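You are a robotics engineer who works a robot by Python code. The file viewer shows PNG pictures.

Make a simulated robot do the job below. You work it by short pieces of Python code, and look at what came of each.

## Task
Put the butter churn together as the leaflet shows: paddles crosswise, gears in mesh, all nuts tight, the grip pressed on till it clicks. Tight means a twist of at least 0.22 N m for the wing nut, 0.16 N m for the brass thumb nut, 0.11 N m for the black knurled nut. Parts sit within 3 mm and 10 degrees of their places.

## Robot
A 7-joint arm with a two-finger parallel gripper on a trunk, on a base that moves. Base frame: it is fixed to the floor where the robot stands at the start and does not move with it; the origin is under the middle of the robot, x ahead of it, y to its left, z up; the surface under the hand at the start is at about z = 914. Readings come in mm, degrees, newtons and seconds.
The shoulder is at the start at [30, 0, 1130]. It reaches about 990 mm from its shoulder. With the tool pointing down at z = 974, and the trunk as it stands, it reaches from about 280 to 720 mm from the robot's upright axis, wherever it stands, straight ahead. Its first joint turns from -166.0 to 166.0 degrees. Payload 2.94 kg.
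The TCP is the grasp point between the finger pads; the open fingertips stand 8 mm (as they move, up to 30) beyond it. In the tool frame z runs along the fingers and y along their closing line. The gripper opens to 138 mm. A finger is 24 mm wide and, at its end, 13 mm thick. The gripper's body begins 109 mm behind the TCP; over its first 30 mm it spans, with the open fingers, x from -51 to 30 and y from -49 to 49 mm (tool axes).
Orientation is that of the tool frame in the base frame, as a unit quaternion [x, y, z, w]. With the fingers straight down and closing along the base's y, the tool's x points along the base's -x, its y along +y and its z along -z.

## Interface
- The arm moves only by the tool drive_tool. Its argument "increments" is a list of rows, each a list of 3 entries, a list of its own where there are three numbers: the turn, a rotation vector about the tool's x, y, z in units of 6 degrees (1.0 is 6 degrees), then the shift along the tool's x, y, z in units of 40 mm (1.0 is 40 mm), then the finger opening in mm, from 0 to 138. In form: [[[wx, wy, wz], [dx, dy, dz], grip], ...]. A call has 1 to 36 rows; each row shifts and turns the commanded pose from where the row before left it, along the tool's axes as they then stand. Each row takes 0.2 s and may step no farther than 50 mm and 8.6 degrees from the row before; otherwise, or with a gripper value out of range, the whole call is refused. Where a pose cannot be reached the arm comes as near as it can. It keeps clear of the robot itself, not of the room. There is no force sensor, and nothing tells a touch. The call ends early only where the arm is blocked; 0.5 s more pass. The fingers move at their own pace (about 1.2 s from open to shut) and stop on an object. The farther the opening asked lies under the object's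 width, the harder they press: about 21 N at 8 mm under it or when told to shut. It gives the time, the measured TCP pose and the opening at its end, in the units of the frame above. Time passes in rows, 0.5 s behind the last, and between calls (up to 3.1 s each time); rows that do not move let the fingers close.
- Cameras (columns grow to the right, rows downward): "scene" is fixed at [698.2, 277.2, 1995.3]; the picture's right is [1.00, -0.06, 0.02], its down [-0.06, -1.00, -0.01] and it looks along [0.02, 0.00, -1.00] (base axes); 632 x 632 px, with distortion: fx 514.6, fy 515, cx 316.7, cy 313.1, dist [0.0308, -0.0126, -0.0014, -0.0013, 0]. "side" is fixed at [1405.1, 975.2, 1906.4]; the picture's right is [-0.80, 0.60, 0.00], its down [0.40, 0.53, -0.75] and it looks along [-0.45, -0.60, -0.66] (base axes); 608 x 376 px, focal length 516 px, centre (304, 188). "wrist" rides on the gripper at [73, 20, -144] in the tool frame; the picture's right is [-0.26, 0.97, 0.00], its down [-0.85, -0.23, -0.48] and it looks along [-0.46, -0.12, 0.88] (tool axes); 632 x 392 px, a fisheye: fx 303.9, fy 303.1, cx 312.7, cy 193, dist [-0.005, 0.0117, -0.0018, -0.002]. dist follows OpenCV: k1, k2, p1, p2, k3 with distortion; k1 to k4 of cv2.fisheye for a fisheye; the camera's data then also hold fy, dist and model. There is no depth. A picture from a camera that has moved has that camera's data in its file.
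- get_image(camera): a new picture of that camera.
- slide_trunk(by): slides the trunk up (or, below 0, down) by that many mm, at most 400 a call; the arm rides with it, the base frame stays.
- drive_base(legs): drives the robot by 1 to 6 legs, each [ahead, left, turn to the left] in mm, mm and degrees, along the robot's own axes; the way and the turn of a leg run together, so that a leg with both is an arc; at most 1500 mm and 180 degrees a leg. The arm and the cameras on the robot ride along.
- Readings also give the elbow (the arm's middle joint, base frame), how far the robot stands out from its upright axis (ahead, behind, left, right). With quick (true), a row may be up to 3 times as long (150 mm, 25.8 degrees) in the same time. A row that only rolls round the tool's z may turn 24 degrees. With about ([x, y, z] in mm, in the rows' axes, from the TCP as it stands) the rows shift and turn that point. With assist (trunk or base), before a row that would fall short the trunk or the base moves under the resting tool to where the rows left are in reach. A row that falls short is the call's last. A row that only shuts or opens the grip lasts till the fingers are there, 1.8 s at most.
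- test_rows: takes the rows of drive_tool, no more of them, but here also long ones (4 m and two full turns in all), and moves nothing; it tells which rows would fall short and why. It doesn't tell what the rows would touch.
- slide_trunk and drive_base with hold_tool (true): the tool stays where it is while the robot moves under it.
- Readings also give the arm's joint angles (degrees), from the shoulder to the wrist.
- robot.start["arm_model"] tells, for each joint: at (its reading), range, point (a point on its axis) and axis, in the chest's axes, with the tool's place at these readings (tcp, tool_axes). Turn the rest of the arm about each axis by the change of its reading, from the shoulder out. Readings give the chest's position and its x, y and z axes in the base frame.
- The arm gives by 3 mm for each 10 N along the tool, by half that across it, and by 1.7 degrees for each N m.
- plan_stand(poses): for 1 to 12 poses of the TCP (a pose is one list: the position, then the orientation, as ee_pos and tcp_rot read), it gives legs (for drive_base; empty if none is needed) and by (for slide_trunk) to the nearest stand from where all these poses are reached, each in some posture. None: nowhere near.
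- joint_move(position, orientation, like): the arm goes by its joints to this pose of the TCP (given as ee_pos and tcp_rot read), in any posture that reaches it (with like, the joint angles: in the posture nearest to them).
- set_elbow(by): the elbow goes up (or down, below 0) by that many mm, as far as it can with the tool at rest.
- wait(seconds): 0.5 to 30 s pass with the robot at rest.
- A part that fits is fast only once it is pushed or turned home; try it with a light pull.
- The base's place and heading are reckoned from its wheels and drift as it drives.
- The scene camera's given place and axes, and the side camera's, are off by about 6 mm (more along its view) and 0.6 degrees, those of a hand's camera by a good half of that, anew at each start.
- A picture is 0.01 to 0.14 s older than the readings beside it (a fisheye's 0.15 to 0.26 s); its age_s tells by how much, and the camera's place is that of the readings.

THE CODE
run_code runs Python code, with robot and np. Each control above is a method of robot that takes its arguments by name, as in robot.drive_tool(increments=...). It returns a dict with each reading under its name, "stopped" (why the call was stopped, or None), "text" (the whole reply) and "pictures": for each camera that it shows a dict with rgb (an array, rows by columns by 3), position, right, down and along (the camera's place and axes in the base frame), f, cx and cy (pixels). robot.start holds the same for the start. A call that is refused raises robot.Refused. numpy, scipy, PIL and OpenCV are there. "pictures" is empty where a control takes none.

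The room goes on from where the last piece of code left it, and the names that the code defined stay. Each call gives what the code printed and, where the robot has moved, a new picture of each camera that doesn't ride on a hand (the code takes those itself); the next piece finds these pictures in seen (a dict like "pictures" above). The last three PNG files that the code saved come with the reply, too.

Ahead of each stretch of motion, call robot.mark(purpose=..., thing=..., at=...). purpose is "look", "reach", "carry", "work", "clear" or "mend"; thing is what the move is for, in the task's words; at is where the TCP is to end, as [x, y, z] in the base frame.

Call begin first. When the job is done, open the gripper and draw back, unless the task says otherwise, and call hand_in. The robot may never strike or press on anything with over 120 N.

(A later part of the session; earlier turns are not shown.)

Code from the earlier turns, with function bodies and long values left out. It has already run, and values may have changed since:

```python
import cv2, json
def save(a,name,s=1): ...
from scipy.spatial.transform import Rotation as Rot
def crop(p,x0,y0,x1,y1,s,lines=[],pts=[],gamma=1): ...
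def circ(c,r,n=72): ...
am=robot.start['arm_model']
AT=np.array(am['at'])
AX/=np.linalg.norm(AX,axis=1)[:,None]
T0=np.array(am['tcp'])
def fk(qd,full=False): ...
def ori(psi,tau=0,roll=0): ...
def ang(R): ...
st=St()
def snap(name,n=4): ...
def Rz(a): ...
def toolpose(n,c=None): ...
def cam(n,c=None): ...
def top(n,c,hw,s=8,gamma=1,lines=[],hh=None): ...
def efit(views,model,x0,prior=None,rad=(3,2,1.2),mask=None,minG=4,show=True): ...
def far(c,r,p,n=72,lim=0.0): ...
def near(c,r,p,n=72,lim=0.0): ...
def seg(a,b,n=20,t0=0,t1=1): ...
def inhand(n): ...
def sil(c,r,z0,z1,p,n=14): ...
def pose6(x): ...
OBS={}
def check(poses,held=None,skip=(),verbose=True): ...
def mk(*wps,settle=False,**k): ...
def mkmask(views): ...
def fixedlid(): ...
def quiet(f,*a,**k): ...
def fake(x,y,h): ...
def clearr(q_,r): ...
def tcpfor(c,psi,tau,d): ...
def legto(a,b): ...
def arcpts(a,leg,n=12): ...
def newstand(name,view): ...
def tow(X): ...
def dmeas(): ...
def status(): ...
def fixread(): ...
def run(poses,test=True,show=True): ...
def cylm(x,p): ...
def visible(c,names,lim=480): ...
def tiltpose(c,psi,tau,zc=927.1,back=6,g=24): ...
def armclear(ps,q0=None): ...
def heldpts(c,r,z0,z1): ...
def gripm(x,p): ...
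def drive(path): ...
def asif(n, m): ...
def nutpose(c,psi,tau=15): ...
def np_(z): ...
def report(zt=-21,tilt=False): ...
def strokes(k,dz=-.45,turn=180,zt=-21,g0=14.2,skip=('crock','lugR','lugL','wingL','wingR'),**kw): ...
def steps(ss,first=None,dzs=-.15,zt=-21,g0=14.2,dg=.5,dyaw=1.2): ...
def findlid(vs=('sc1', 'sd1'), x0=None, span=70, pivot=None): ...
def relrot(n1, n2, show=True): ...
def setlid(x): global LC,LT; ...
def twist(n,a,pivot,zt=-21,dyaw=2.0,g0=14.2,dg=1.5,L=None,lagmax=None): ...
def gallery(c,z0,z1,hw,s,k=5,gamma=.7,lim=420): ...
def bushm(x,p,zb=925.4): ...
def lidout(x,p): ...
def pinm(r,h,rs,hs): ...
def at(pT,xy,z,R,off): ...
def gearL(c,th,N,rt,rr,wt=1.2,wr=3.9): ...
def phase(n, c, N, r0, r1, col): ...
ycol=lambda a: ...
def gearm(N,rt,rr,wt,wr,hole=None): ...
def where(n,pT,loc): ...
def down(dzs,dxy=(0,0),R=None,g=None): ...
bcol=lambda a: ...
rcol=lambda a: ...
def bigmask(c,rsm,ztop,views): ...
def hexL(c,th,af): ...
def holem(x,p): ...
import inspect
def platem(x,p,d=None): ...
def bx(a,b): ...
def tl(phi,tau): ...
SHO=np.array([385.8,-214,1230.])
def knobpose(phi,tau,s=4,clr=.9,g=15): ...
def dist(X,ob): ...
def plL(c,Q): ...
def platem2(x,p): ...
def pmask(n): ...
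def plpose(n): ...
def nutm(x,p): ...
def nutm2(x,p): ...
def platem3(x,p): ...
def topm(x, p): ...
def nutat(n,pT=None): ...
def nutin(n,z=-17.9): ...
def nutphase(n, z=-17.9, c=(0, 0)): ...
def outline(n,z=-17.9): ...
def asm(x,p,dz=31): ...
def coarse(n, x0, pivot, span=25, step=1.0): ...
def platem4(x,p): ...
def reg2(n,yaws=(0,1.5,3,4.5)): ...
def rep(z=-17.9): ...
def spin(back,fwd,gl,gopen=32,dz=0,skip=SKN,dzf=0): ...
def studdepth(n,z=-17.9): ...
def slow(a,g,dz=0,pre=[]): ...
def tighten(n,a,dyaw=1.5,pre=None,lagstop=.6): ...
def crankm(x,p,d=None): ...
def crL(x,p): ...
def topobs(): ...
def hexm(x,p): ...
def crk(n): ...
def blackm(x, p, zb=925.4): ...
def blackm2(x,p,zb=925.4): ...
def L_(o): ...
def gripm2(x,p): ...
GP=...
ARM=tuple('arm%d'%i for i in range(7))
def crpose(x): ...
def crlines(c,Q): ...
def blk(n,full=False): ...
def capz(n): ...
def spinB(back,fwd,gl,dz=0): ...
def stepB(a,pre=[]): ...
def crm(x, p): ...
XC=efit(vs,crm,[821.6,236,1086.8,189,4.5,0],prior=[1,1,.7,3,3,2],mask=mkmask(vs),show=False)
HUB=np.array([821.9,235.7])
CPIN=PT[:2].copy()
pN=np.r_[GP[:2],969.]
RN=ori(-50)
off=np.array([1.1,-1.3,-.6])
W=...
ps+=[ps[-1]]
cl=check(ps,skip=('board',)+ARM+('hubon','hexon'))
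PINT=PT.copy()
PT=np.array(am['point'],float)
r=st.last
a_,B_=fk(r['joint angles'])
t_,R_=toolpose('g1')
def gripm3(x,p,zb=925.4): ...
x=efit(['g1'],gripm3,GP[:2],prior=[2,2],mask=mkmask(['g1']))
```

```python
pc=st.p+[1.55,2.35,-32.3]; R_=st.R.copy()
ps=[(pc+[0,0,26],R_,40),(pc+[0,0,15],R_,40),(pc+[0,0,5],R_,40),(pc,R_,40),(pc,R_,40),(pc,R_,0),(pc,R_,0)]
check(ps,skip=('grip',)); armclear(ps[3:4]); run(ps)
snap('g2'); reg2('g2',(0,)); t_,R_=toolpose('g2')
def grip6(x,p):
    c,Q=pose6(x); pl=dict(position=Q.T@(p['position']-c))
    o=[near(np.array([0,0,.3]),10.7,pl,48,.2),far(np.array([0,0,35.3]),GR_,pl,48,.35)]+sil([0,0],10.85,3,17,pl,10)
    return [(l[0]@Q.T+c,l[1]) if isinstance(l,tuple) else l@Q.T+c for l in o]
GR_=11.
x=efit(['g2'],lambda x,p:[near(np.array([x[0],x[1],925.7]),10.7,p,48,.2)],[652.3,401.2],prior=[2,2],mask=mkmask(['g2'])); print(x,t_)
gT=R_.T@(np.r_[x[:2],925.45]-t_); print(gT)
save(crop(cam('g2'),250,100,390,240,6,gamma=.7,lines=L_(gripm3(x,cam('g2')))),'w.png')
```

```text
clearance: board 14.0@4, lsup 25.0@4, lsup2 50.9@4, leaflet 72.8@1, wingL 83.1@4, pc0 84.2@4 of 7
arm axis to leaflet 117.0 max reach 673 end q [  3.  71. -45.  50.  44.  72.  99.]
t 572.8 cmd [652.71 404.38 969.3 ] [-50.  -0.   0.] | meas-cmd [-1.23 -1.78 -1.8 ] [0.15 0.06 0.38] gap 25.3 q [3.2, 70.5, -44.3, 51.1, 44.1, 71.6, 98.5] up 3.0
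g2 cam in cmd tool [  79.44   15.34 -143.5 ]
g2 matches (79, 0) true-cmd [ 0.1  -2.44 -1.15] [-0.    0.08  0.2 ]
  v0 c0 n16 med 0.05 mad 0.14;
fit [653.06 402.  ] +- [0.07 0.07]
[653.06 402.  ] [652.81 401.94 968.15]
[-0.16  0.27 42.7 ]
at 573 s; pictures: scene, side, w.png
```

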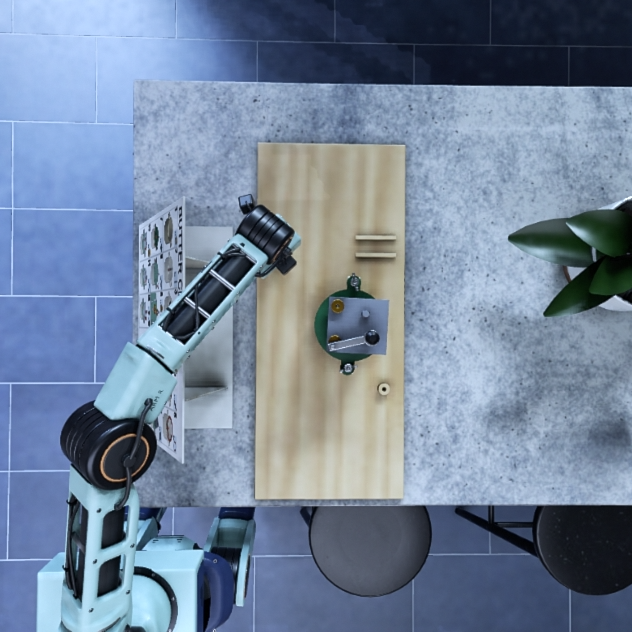

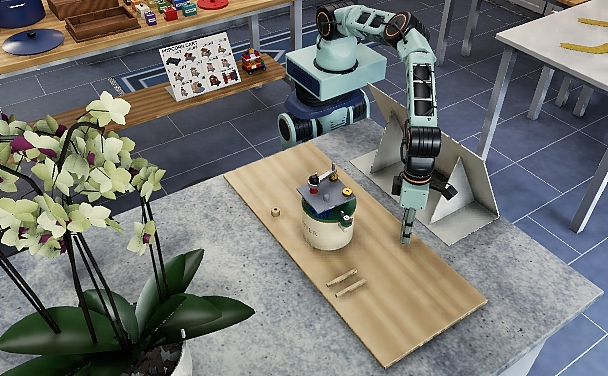

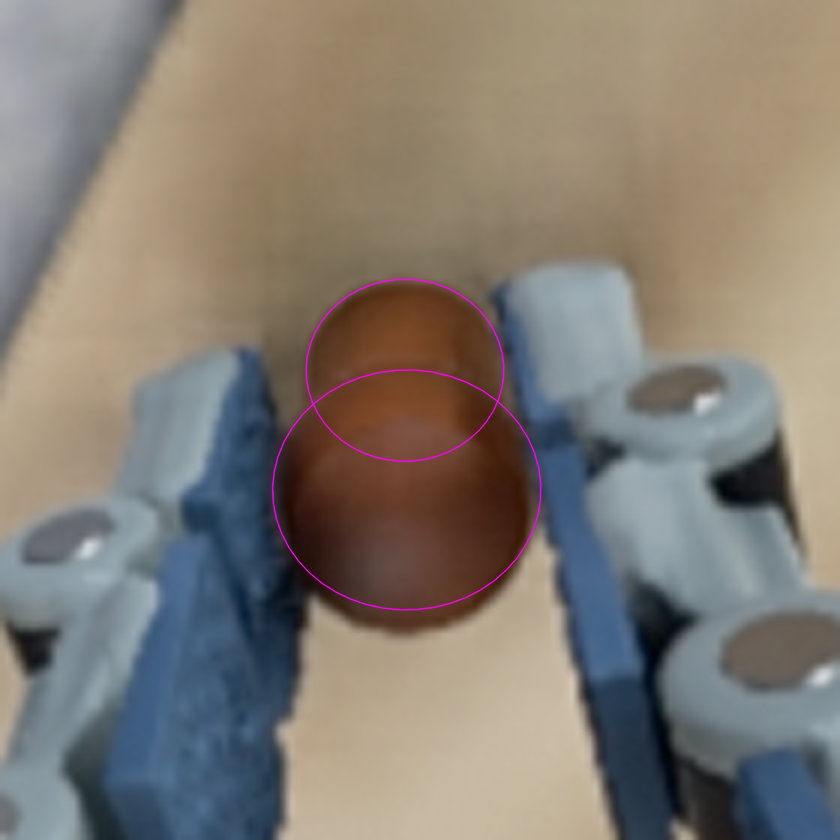

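```python
OBS.pop('grip',None); HG=np.vstack([circ([0,0,z],12.5,16) for z in(5,20,gT[2])])
RP=ori(9.6,5.0); ax=-RP[:,2]; print(ax); off=np.array([.4,-1.2,-.5])
pH=PINT+35*ax-RP@gT-off
robot.mark(purpose='carry',thing='grip',at=(PINT-20*ax-RP@gT).round(1).tolist())
W=[(st.p+[2,-2,40],ori(-48),0),([675,365,1110],ori(-32,1),0),([715,290,1185],ori(-10,3),0),(pH+[-4,10,6],ori(6,4.7),0),(pH,RP,0,14)]
ps=mk(*W,settle=True); ps+=[ps[-1]]; assert armclear(ps)>100 and check(ps,HG,skip=('board',))>5; run(ps)
snap('g3'); reg2('g3',(0,)); t_,R_=toolpose('g3'); fixedlid()
print('base',t_+R_@gT,'want',PINT+35*ax)
xp=efit(['g3'],platem4,[791.3,258.8,1068.2,-6.1,0,0],prior=[2,2,.05,2,.05,.05],mask=mkmask(['g3']),show=False); print('plate',xp[:4])
def gripL(t_,R_): return [circ([0,0,0],10.7)@R_.T+t_+R_@gT,circ([0,0,-30.1],12.55)@R_.T+t_+R_@gT]
save(crop(cam('g3'),220,50,440,270,5,gamma=.7,lines=L_(crm(XC,cam('g3')))+gripL(t_,R_)),'w.png')
```

```text
[-0.09 -0.01  1.  ]
arm axis to leaflet 132.0 max reach 673 end q [  6.  35. -46.  79.  23.  72.  26.]
clearance: lsup 31.8@1, cpin 35.1@12, lsup2 51.5@1, arm6 54.7@12, arm4 55.1@12, arm3 55.3@12 of 14
t 575.7 cmd [ 743.4   222.93 1188.65] [9.6 5.  0. ] | meas-cmd [-0.1  -2.51 -0.25] [-0.46  0.13  0.68] gap 25.3 q [5.3, 35.6, -47.0, 78.5, 23.6, 72.6, 24.7] up 3.0
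g3 cam in cmd tool [  78.73   22.86 -143.86]
g3 matches (345, 0) true-cmd [ 1.77 -2.37 -1.08] [-0.26  0.09  0.64]
scene noise 1.1198295069088806
side noise 1.0835589797966585
base [ 748.88  221.33 1145.03] want [ 747.59  222.64 1145.62]
plate [ 791.42  259.04 1068.2    -5.75]
at 576 s; pictures: scene, side, w.png
```

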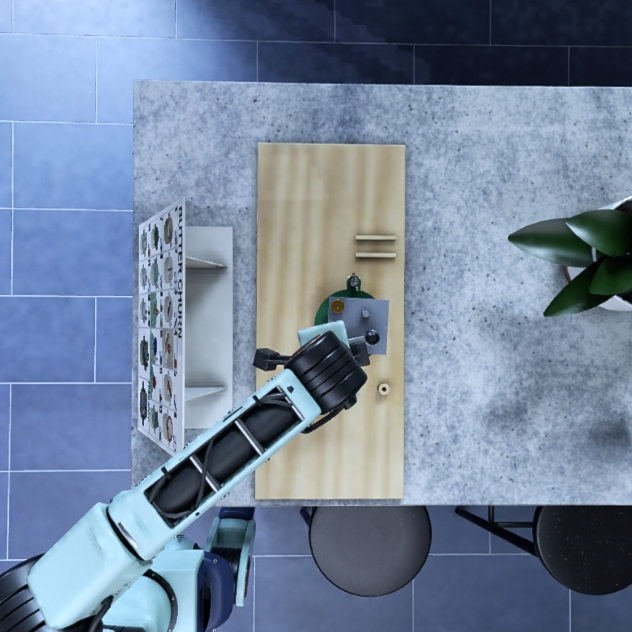

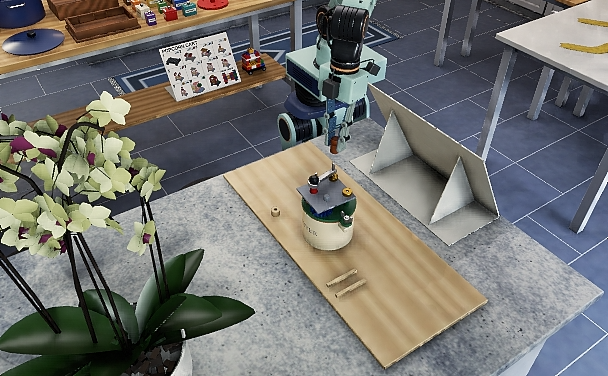

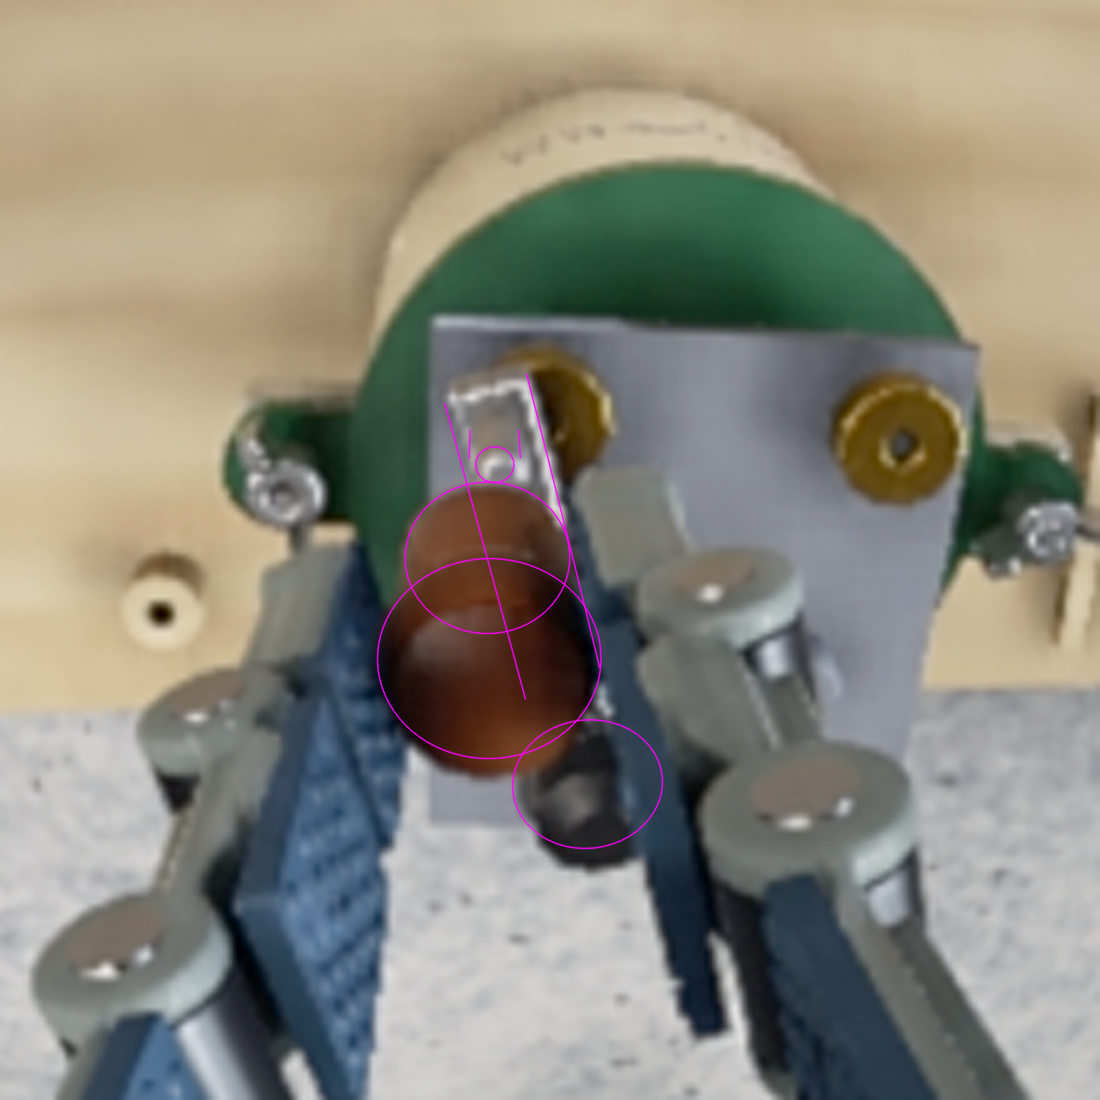

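```python
def crm2(x,p):
    o=crm(x,p)
    if abs(p['position'][0]-cam('g3')['position'][0])<1e-6:
        o=o[:3]+[o[3][17:],o[4][17:]]
    return o
vs=['z13','z14','z20','g3','g3','sc1','sd1']
XC2=efit(vs,crm2,XC,prior=[1,1,.7,3,3,2],mask=mkmask(vs),show=False); c2,Q2=pose6(XC2); print(XC2,c2+Q2@[70.4,0,30.4],Q2[:,2])
h=efit(['g3'],lambda x,p:[circ([x[0],x[1],1110.8],x[2],20)]+[seg(np.r_[x[:2],1110.8]-ax*3+s*3.9*RP[:,1],np.r_[x[:2],1110.8]-ax*17+s*3.9*RP[:,1],8) for s in(1,-1)],[750.6,223.2,2.9],prior=[1,1,.3],show=False); print(h)
for n in('g2','g3'):
    ph=inhand(n); print(n,efit([ph],lambda x,p:[near(np.array([x[0],x[1],-42.4]),10.7,p,48,.2)],[0,0],prior=[2,2],mask=lambda vi,uv:mkmask([n])(0,uv),show=False))
save(np.hstack([top('g3',PINT,10,22,gamma=.8,lines=[circ(PINT,2.9)])]+[top(inhand(n),[0,0,-42.4],20,11,gamma=.7,lines=[circ([.16,.27,-42.4],10.7)]) for n in('g2','g3')]),'w.png')
```

```text
[ 823.06  235.81 1087.71  189.53    4.96    0.26] [ 751.28  223.9  1111.92] [-0.09 -0.01  1.  ]
[751.53 223.68   2.62]
g2 [0.2  0.22]
g3 [0.2  0.16]
at 576 s; pictures: w.png
```

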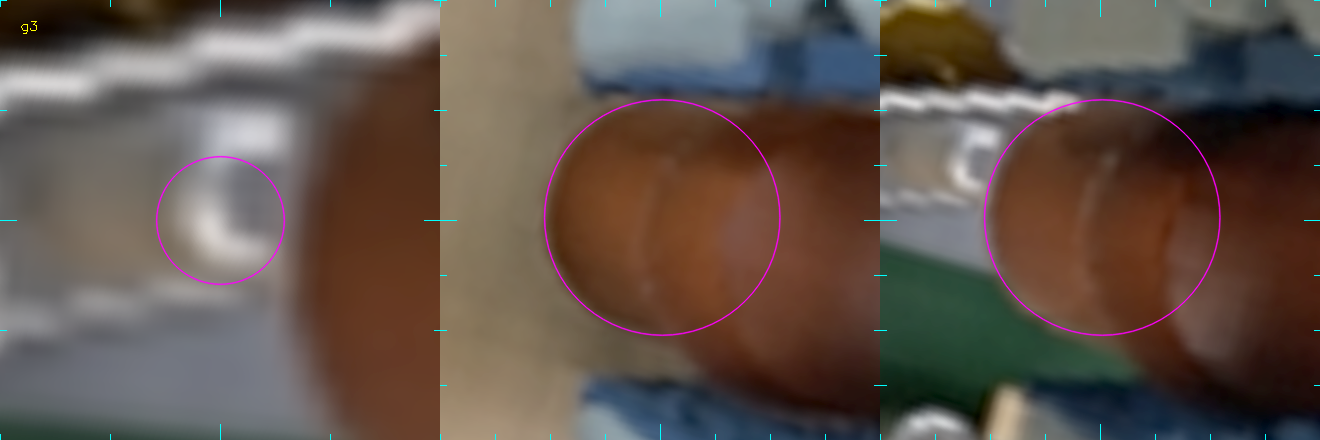

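```python
PINT=np.array([751.7,223.9,1111.7]); ax=-RP[:,2]
p=st.p+[0,2.1,0]; run([(p-ax*d,RP,0) for d in(6,16,25,29.5,30.5,30.5,30.5)])
def grp(n):
    quiet(snap,n); reg2(n,(0,)); t_,R_=toolpose(n); quiet(fixedlid); b=t_+R_@gT; d=b-PINT; s=d@ax
    xp=efit([n],platem4,[791.4,259,1068.2,-5.8,0,0],prior=[2,2,.05,2,.05,.05],mask=mkmask([n]),show=False)
    ph=inhand(n); h=efit([ph],lambda x,p:[near(np.array([x[0],x[1],-42.4]),10.7,p,48,.2)],[.2,.2],prior=[2,2],mask=lambda vi,uv:mkmask([n])(0,uv),show=False)
    h2=efit([ph],lambda x,p:[far(np.array([x[0],x[1],-7.4]),11,p,48,.45)],[.2,.2],prior=[2,2],mask=lambda vi,uv:mkmask([n])(0,uv),show=False)
    print('base above pin top %.2f'%s,'off axis',d-s*ax,'plate',xp[[0,1,3]],'in hand: base',h,'top',h2,'gap',st.last['finger_gap'],'meas-cmd',dmeas()[0])
    return np.hstack([crop(cam(n),270,100,370,220,5,gamma=.7),crop(cam('sd1'),305,140,355,190,12,gamma=.8)])
save(grp('g4'),'w.png')
```

```text
t 577.2 cmd [ 746.03  225.47 1158.26] [9.6 5.  0. ] | meas-cmd [ 1.48 -0.35 -0.96] [-0.45  0.13  0.56] gap 25.3 q [6.0, 37.6, -45.7, 80.6, 24.9, 68.9, 24.0] up 3.0
g4 matches (337, 0) true-cmd [ 2.13 -1.64 -1.58] [-0.27  0.11  0.52]
base above pin top 2.41 off axis [0.36 0.72 0.04] plate [789.83 259.46  -6.14] in hand: base [0.41 0.08] top [ 1.48 -0.27] gap 25.3 meas-cmd [ 1.48 -0.35 -0.96]
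at 577 s; pictures: scene, side, w.png
```

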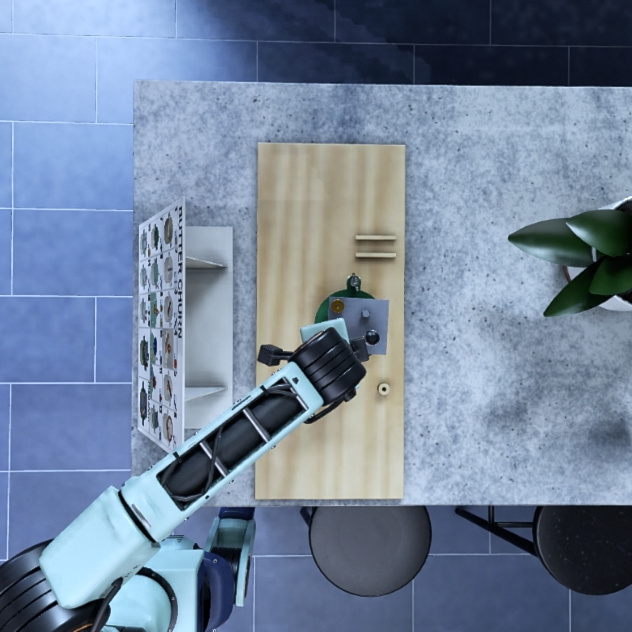

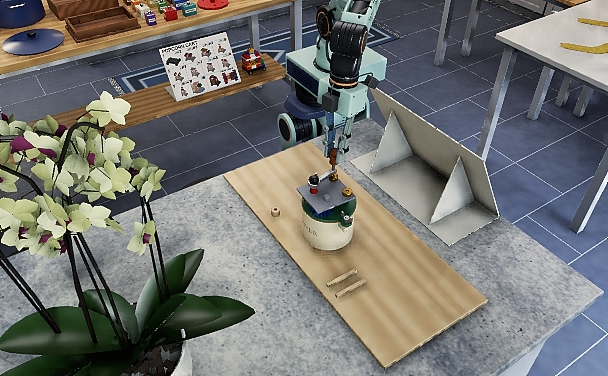

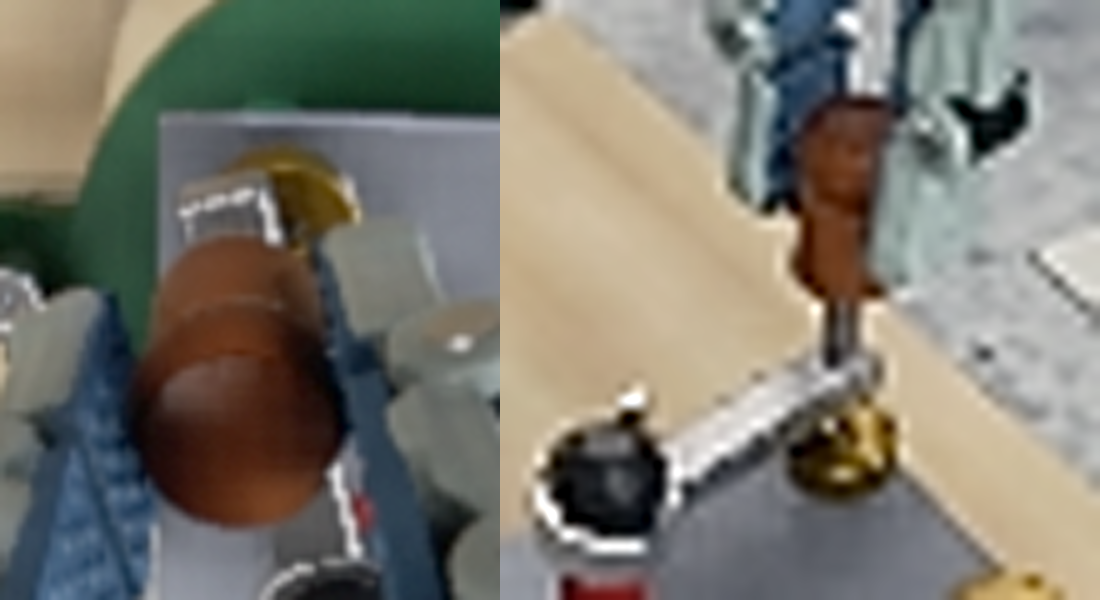

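```python
p=st.p+[-.35,-.55,0]; run([(p-ax*d,RP,0) for d in(1,3.5,6.5,9,10,10,10)])
save(grp('g5'),'w.png')
```

```text
t 578.7 cmd [ 746.54  225.07 1148.3 ] [9.6 5.  0. ] | meas-cmd [ 1.17  0.06 -0.2 ] [-0.34  0.14  0.57] gap 25.3 q [6.1, 38.0, -45.4, 81.4, 25.2, 67.7, 23.8] up 3.0
g5 matches (336, 0) true-cmd [ 1.76 -0.95 -0.49] [-0.24  0.09  0.54]
base above pin top -6.44 off axis [-0.25  0.89 -0.01] plate [789.96 259.15  -5.88] in hand: base [-0.07  0.67] top [ 1.48 -0.22] gap 25.3 meas-cmd [ 1.17  0.06 -0.2 ]
at 579 s; pictures: scene, side, w.png
```

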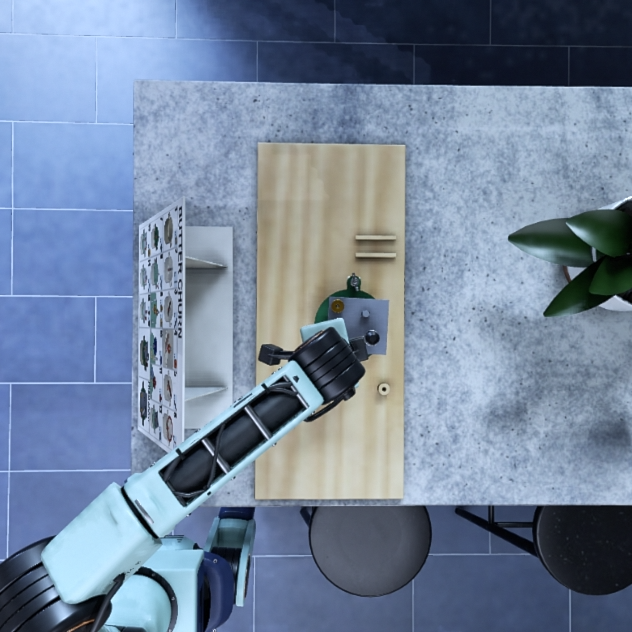

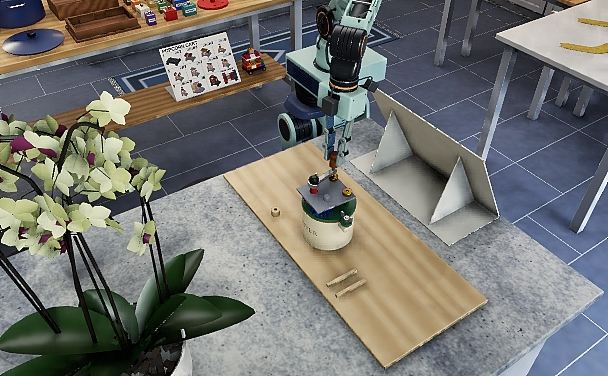

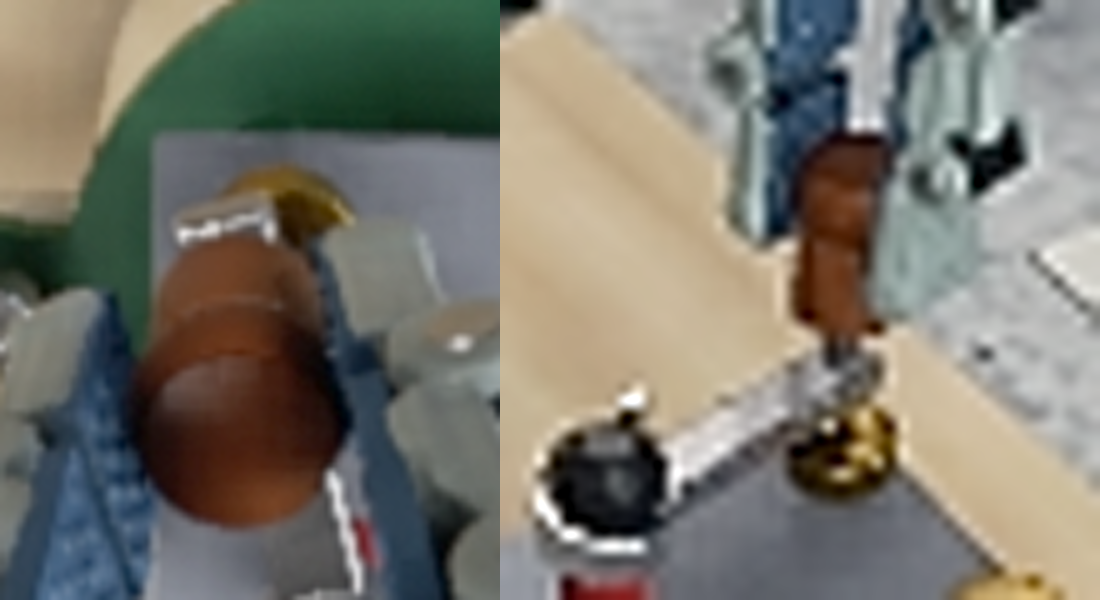

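```python
robot.mark(purpose='work',thing='grip',at=(PINT-20*ax-RP@gT).round(1).tolist())
p=st.p.copy(); run([(p-ax*d,RP,0) for d in(3,6.5,10,12.5,13.5,13.5,13.5)])
save(grp('g6'),'w.png')
```

```text
t 580.2 cmd [ 747.7   225.26 1134.85] [9.6 5.  0. ] | meas-cmd [ 0.11 -0.54 -0.65] [-0.34  0.14  0.68] gap 25.3 q [6.5, 38.8, -44.8, 82.4, 25.7, 66.0, 23.3] up 3.0
g6 matches (319, 0) true-cmd [ 1.8  -1.53  0.01] [-0.25  0.17  0.58]
base above pin top -19.44 off axis [-0.23  0.32 -0.01] plate [789.94 259.12  -5.82] in hand: base [-0.04  0.43] top [ 1.51 -0.06] gap 25.3 meas-cmd [ 0.11 -0.54 -0.65]
at 580 s; pictures: scene, side, w.png
```

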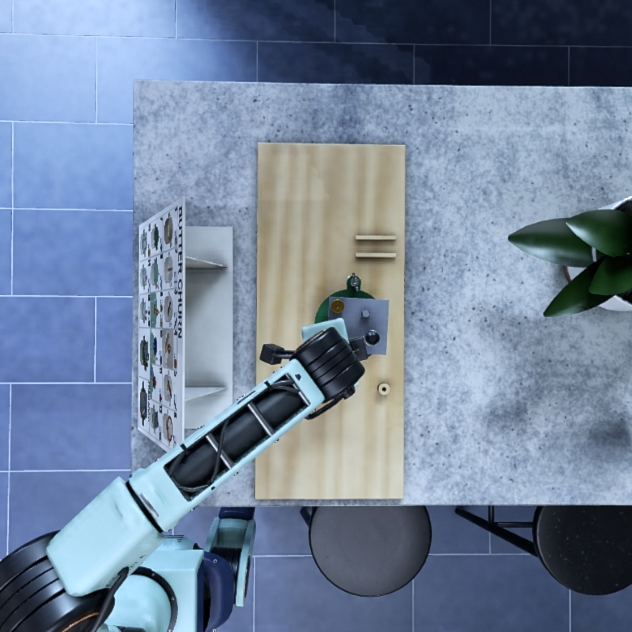

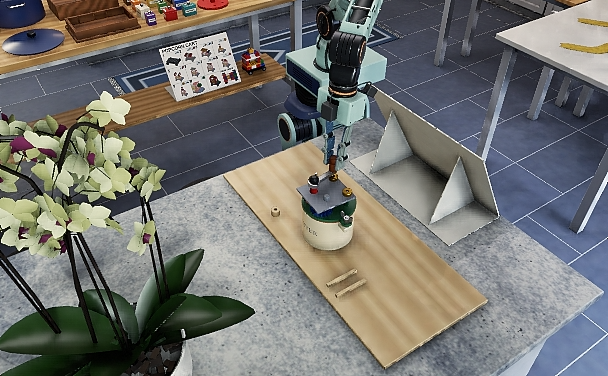

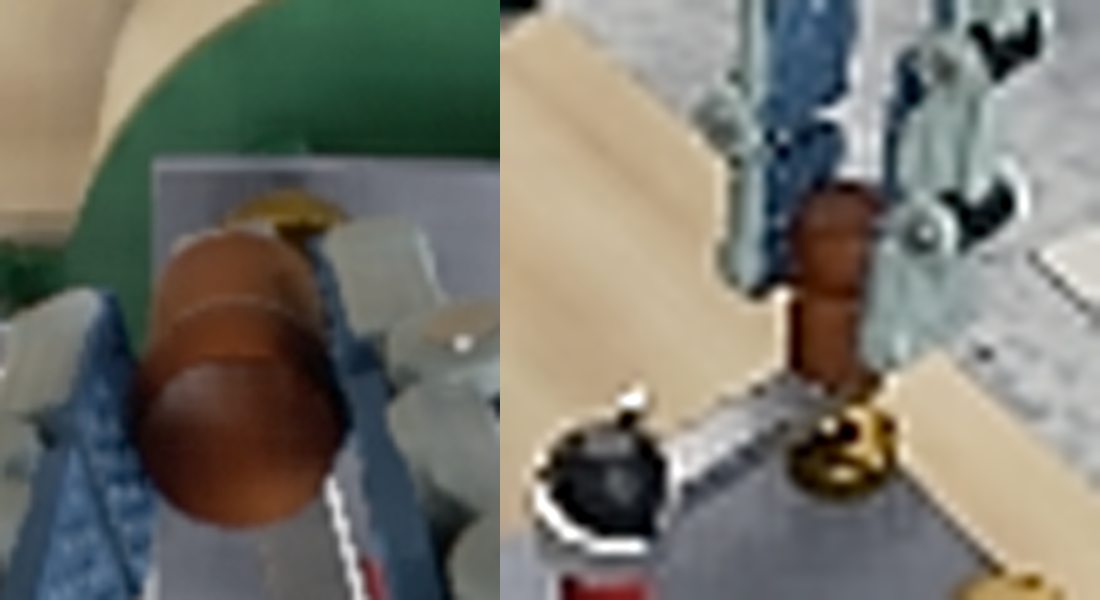

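```python
p=st.p.copy(); run([(p-ax*d,RP,0) for d in(1.5,3,4,4,4)])
save(grp('g7'),'w.png')
```

```text
t 581.3 cmd [ 748.04  225.32 1130.87] [9.6 5.  0. ] | meas-cmd [ 0.06 -1.9   2.33] [-0.1  -0.07  0.69] gap 25.3 q [6.4, 38.8, -44.7, 82.6, 25.7, 65.7, 23.2] up 3.0
g7 matches (315, 0) true-cmd [ 0.83 -1.85  2.61] [-0.17 -0.02  0.64]
base above pin top -20.76 off axis [-0.83  0.1  -0.07] plate [789.85 259.36  -5.9 ] in hand: base [0.29 0.31] top [ 1.5  -0.07] gap 25.3 meas-cmd [ 0.06 -1.9   2.33]
at 581 s; pictures: scene, side, w.png
```

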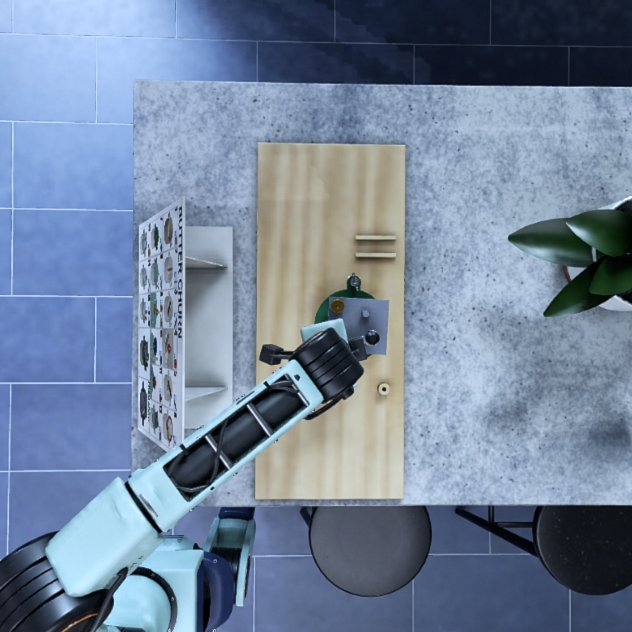

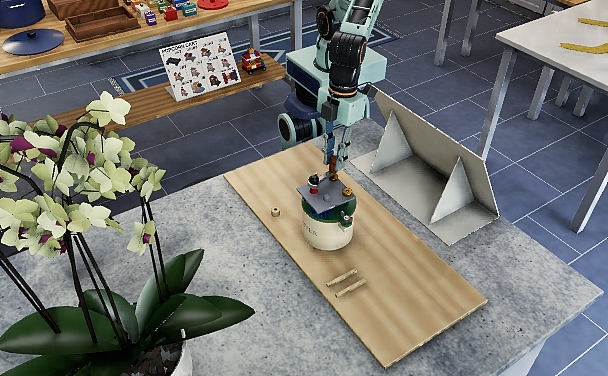

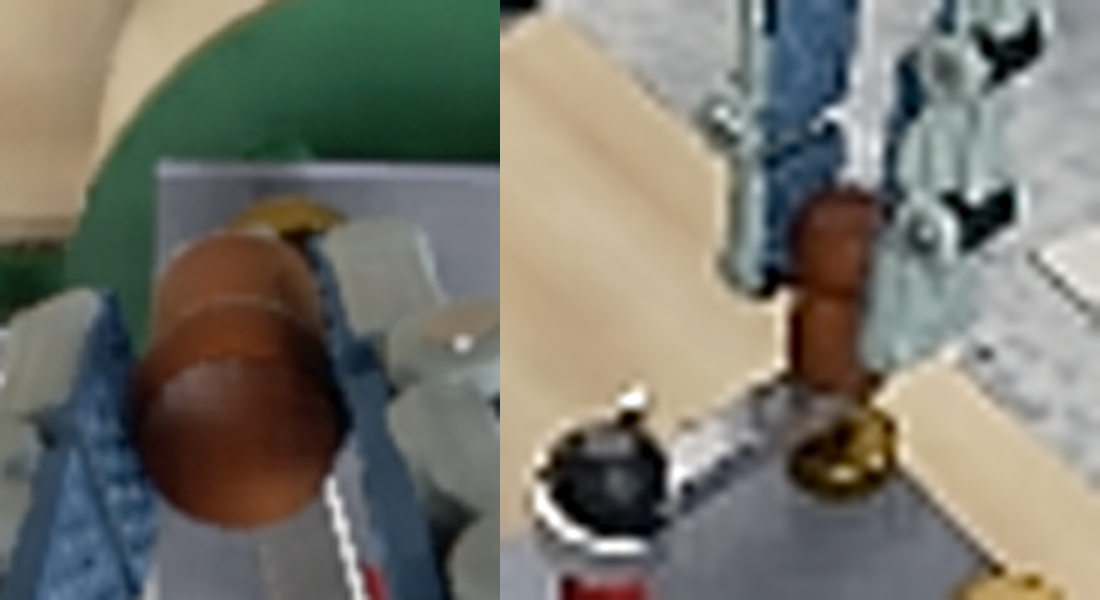

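```python
ims=[]
for n in('g4','g5','g6','g7'):
    ph=inhand(n); ims.append(top(ph,[-12,0,-42.4],14,16,gamma=.8,lines=[circ([.2,.2,-42.4],10.7)]))
ims2=[top(inhand(n),[38,3,-48],14,16,gamma=.8) for n in('g4','g5','g6','g7')]
save(np.vstack([np.hstack(ims),np.hstack(ims2)]),'w.png')
```

```text
at 581 s; pictures: w.png
```

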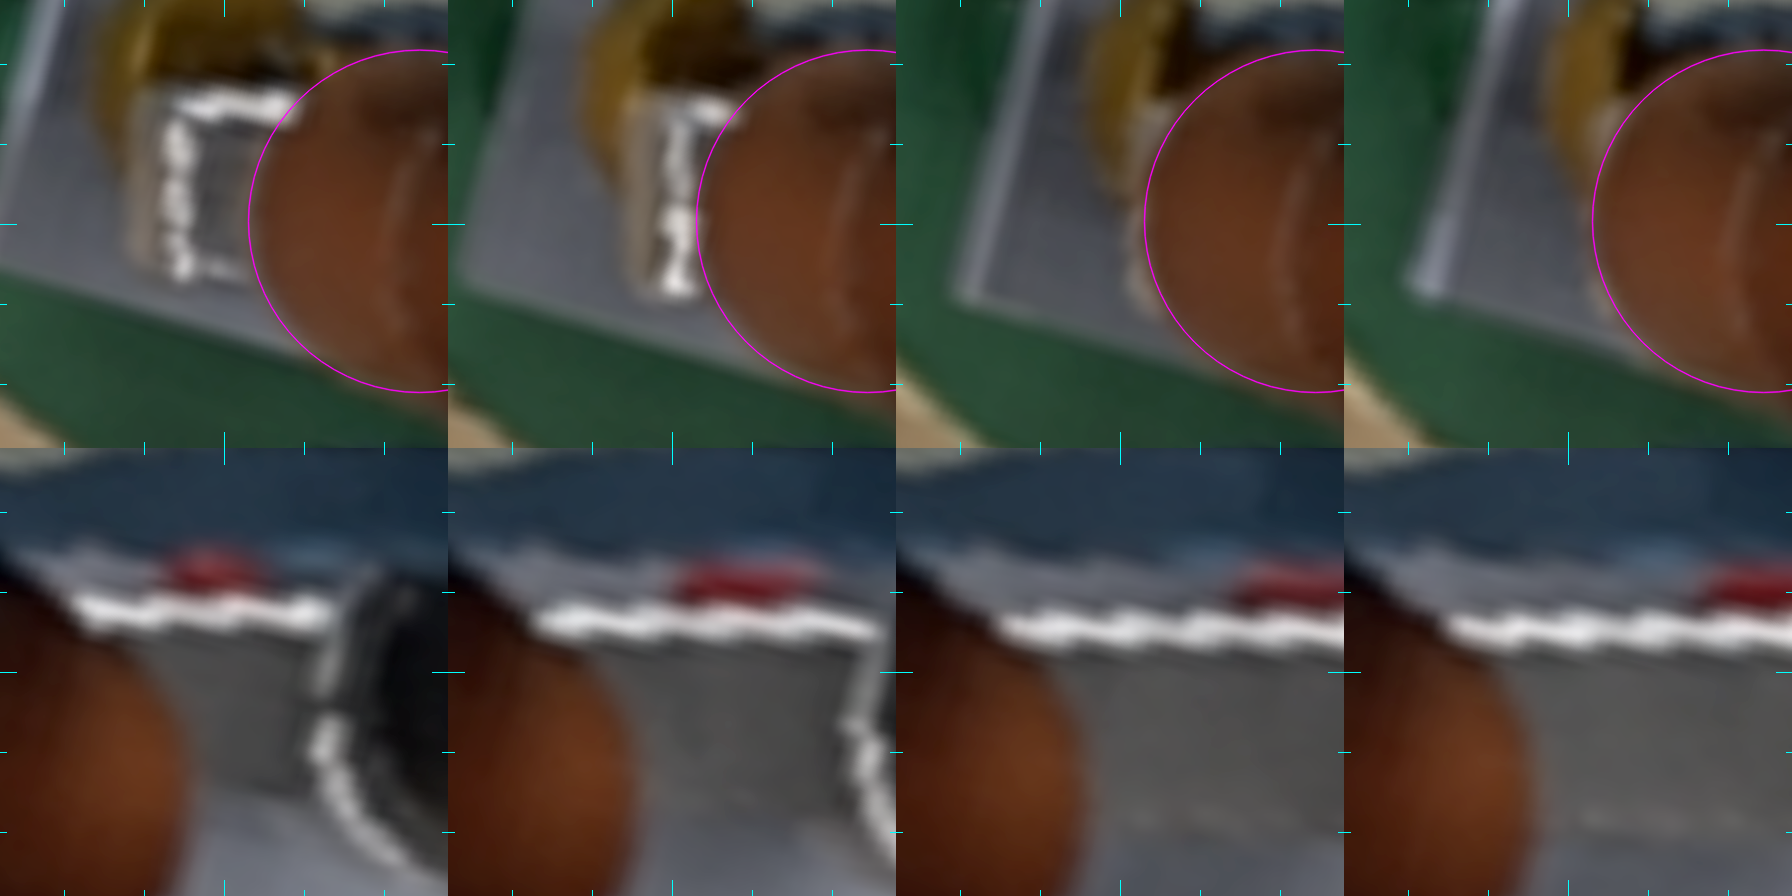

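```python
p=st.p.copy(); run([(p-ax*d,RP,0) for d in(1.5,3,4.5,4.5,4.5)])
im=grp('g8')
save(np.hstack([top(inhand(n),[-8,0,-42.4],16,16,gamma=.8,lines=[circ([.2,.2,-42.4],10.7)]) for n in('g6','g7','g8')]),'w2.png'); save(im,'w.png')
```

```text
t 582.4 cmd [ 748.43  225.39 1126.38] [9.6 5.  0. ] | meas-cmd [-1.12 -1.26  4.42] [0.01 0.05 0.69] gap 25.3 q [6.5, 39.0, -44.6, 82.8, 25.9, 65.3, 23.2] up 3.0
g8 matches (308, 0) true-cmd [ 0.15 -1.9   4.9 ] [-0.09  0.02  0.6 ]
base above pin top -22.92 off axis [-1.34  0.14 -0.11] plate [789.81 259.54  -6.29] in hand: base [ 1.07 -0.11] top [ 2.3  -0.22] gap 25.3 meas-cmd [-1.12 -1.26  4.42]
at 582 s; pictures: scene, side, w2.png, w.png
```

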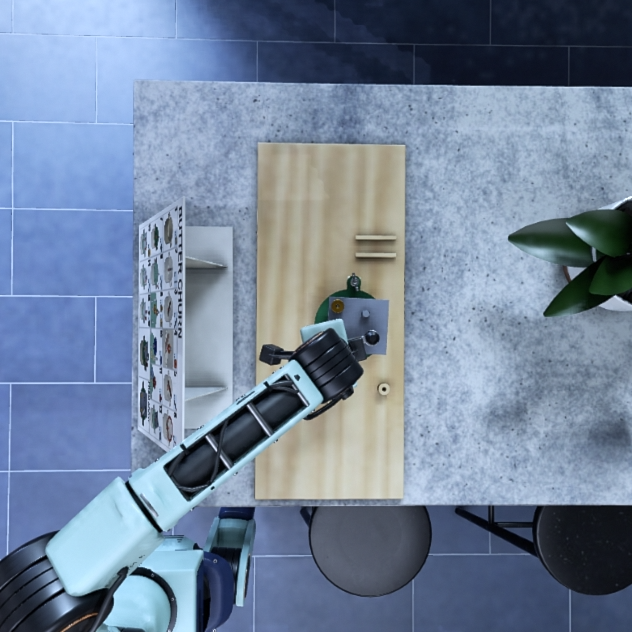

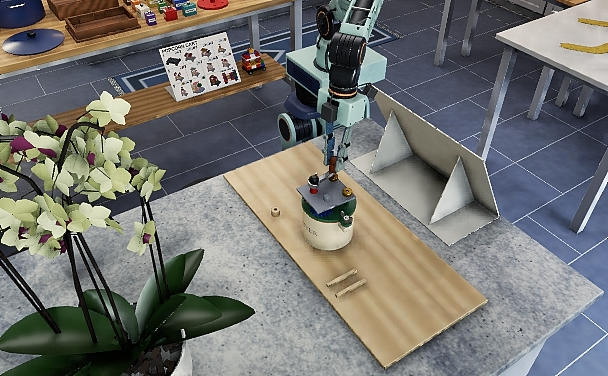

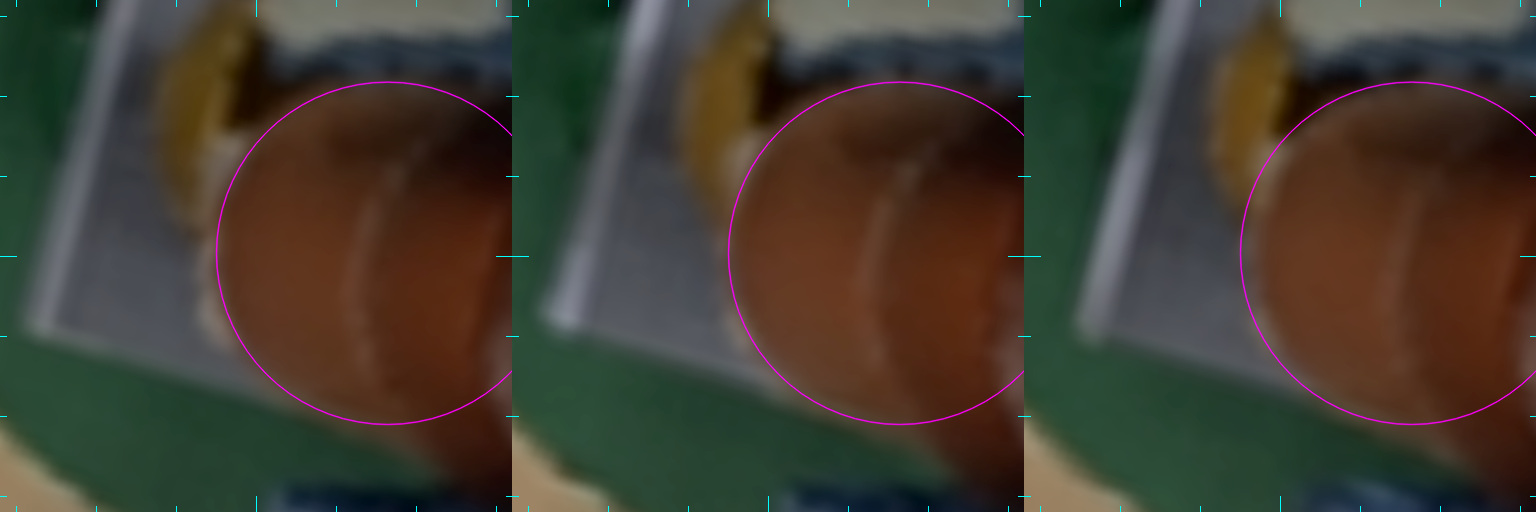

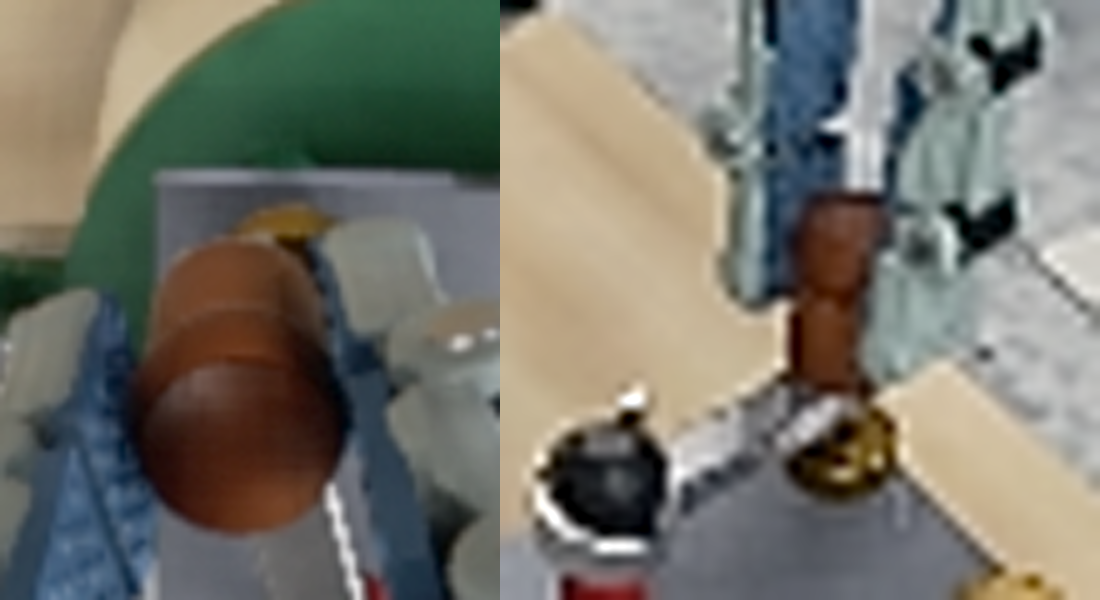

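```python
pN0=st.p+ax*6.2; R0_=st.R.copy(); PIVH=np.r_[HUB,1091.]; AXH=Rz(9.6)@[0,1,0]
def arcpose(a,up=0):
    Q=Rot.from_rotvec(AXH*np.radians(a)).as_matrix(); return (PIVH+Q@(pN0-PIVH)+[0,0,up],Q@R0_,0)
print(arcpose(6)[0]-pN0,ang(arcpose(6)[1]))
ps=[(st.p+ax*3,R0_,0),arcpose(0),arcpose(2,.2),arcpose(4.5,.5),arcpose(7,1),arcpose(8.5,1.3)]; run(ps+[ps[-1]]*2)
im=grp('g9')
save(np.hstack([top(inhand(n),[-8,0,-42.4],16,16,gamma=.8,lines=[circ([.2,.2,-42.4],10.7)]) for n in('g7','g8','g9')]),'w2.png'); save(im,'w.png')
```

```text
[4.69 0.79 7.58] [ 9.6 -1.   0. ]
t 584.1 cmd [ 754.76  226.46 1144.45] [ 9.6 -3.5  0. ] | meas-cmd [ 0.84 -0.52 -2.25] [-0.17  0.28  0.7 ] gap 25.3 q [14.9, 43.0, -41.1, 71.7, 29.0, 78.5, 21.3] up 3.0
g9 matches (334, 0) true-cmd [ 1.29 -1.71 -2.55] [-0.16  0.32  0.72]
base above pin top -12.52 off axis [0.58 0.37 0.06] plate [790.84 259.18  -6.28] in hand: base [ 0.98 -0.49] top [ 2.54 -0.43] gap 25.3 meas-cmd [ 0.84 -0.52 -2.25]
at 584 s; pictures: scene, side, w2.png, w.png
```

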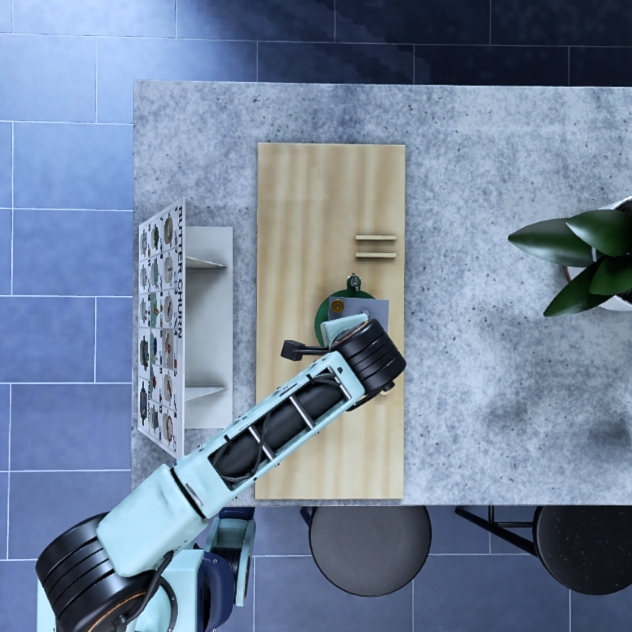

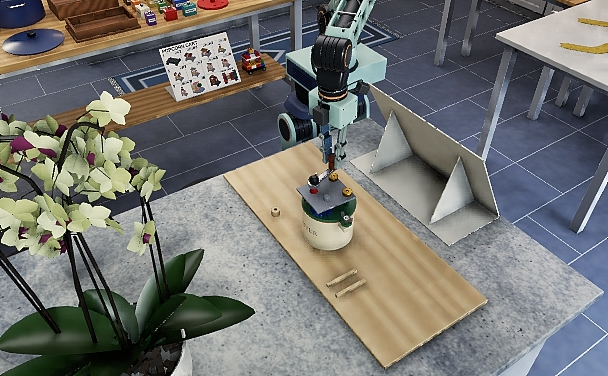

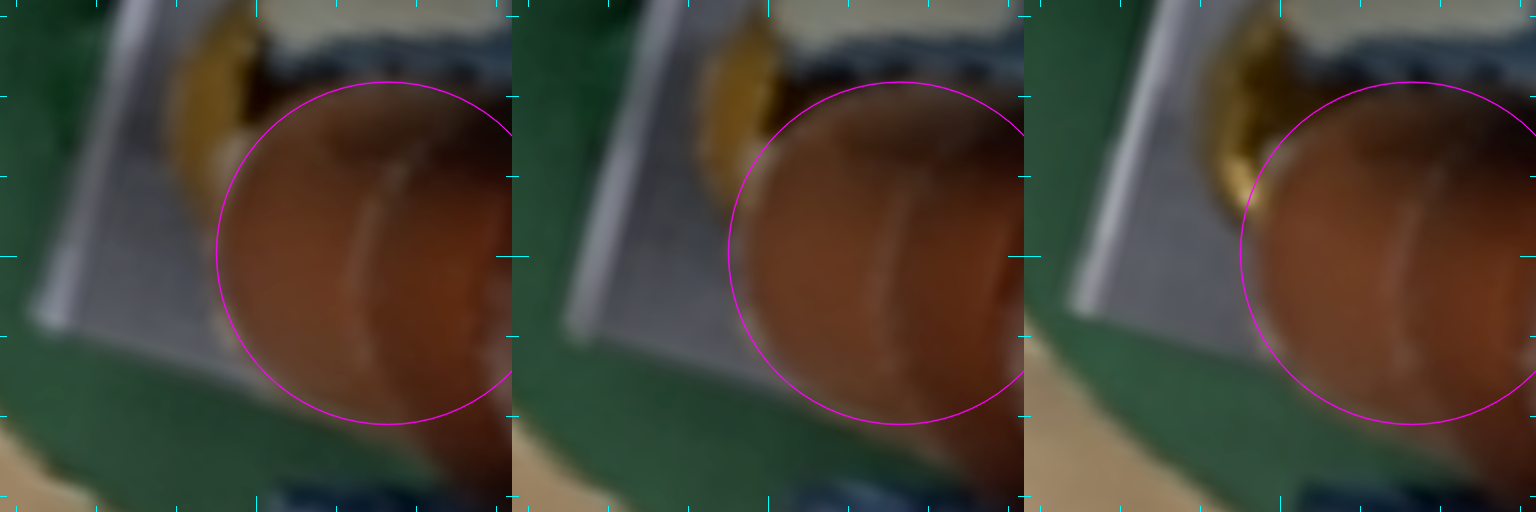

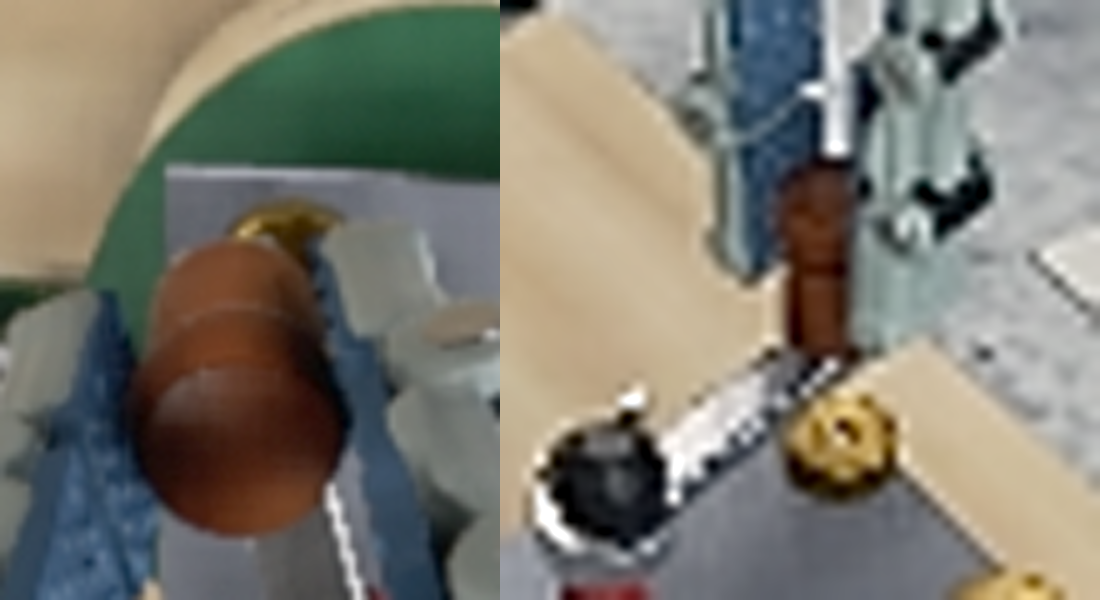

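```python
ps=[arcpose(8.5,2.2),arcpose(8.5,2.9)]; run(ps+[ps[-1]]*2)
im=grp('g10')
save(np.hstack([top(inhand(n),[-8,0,-42.4],16,16,gamma=.8,lines=[circ([.2,.2,-42.4],10.7)]) for n in('g8','g9','g10')]),'w2.png'); save(im,'w.png')
```

```text
t 585.0 cmd [ 754.76  226.46 1146.05] [ 9.6 -3.5  0. ] | meas-cmd [ 1.14 -0.42 -3.45] [-0.17  0.28  0.7 ] gap 25.3 q [14.9, 43.0, -41.1, 71.7, 29.0, 78.6, 21.3] up 3.0
g10 matches (355, 0) true-cmd [ 1.56 -1.65 -3.72] [-0.09  0.2   0.68]
base above pin top -12.14 off axis [0.97 0.5  0.09] plate [790.5  259.27  -6.08] in hand: base [0.82 0.42] top [ 2.59 -0.28] gap 25.3 meas-cmd [ 1.14 -0.42 -3.45]
at 585 s; pictures: scene, side, w2.png, w.png
```

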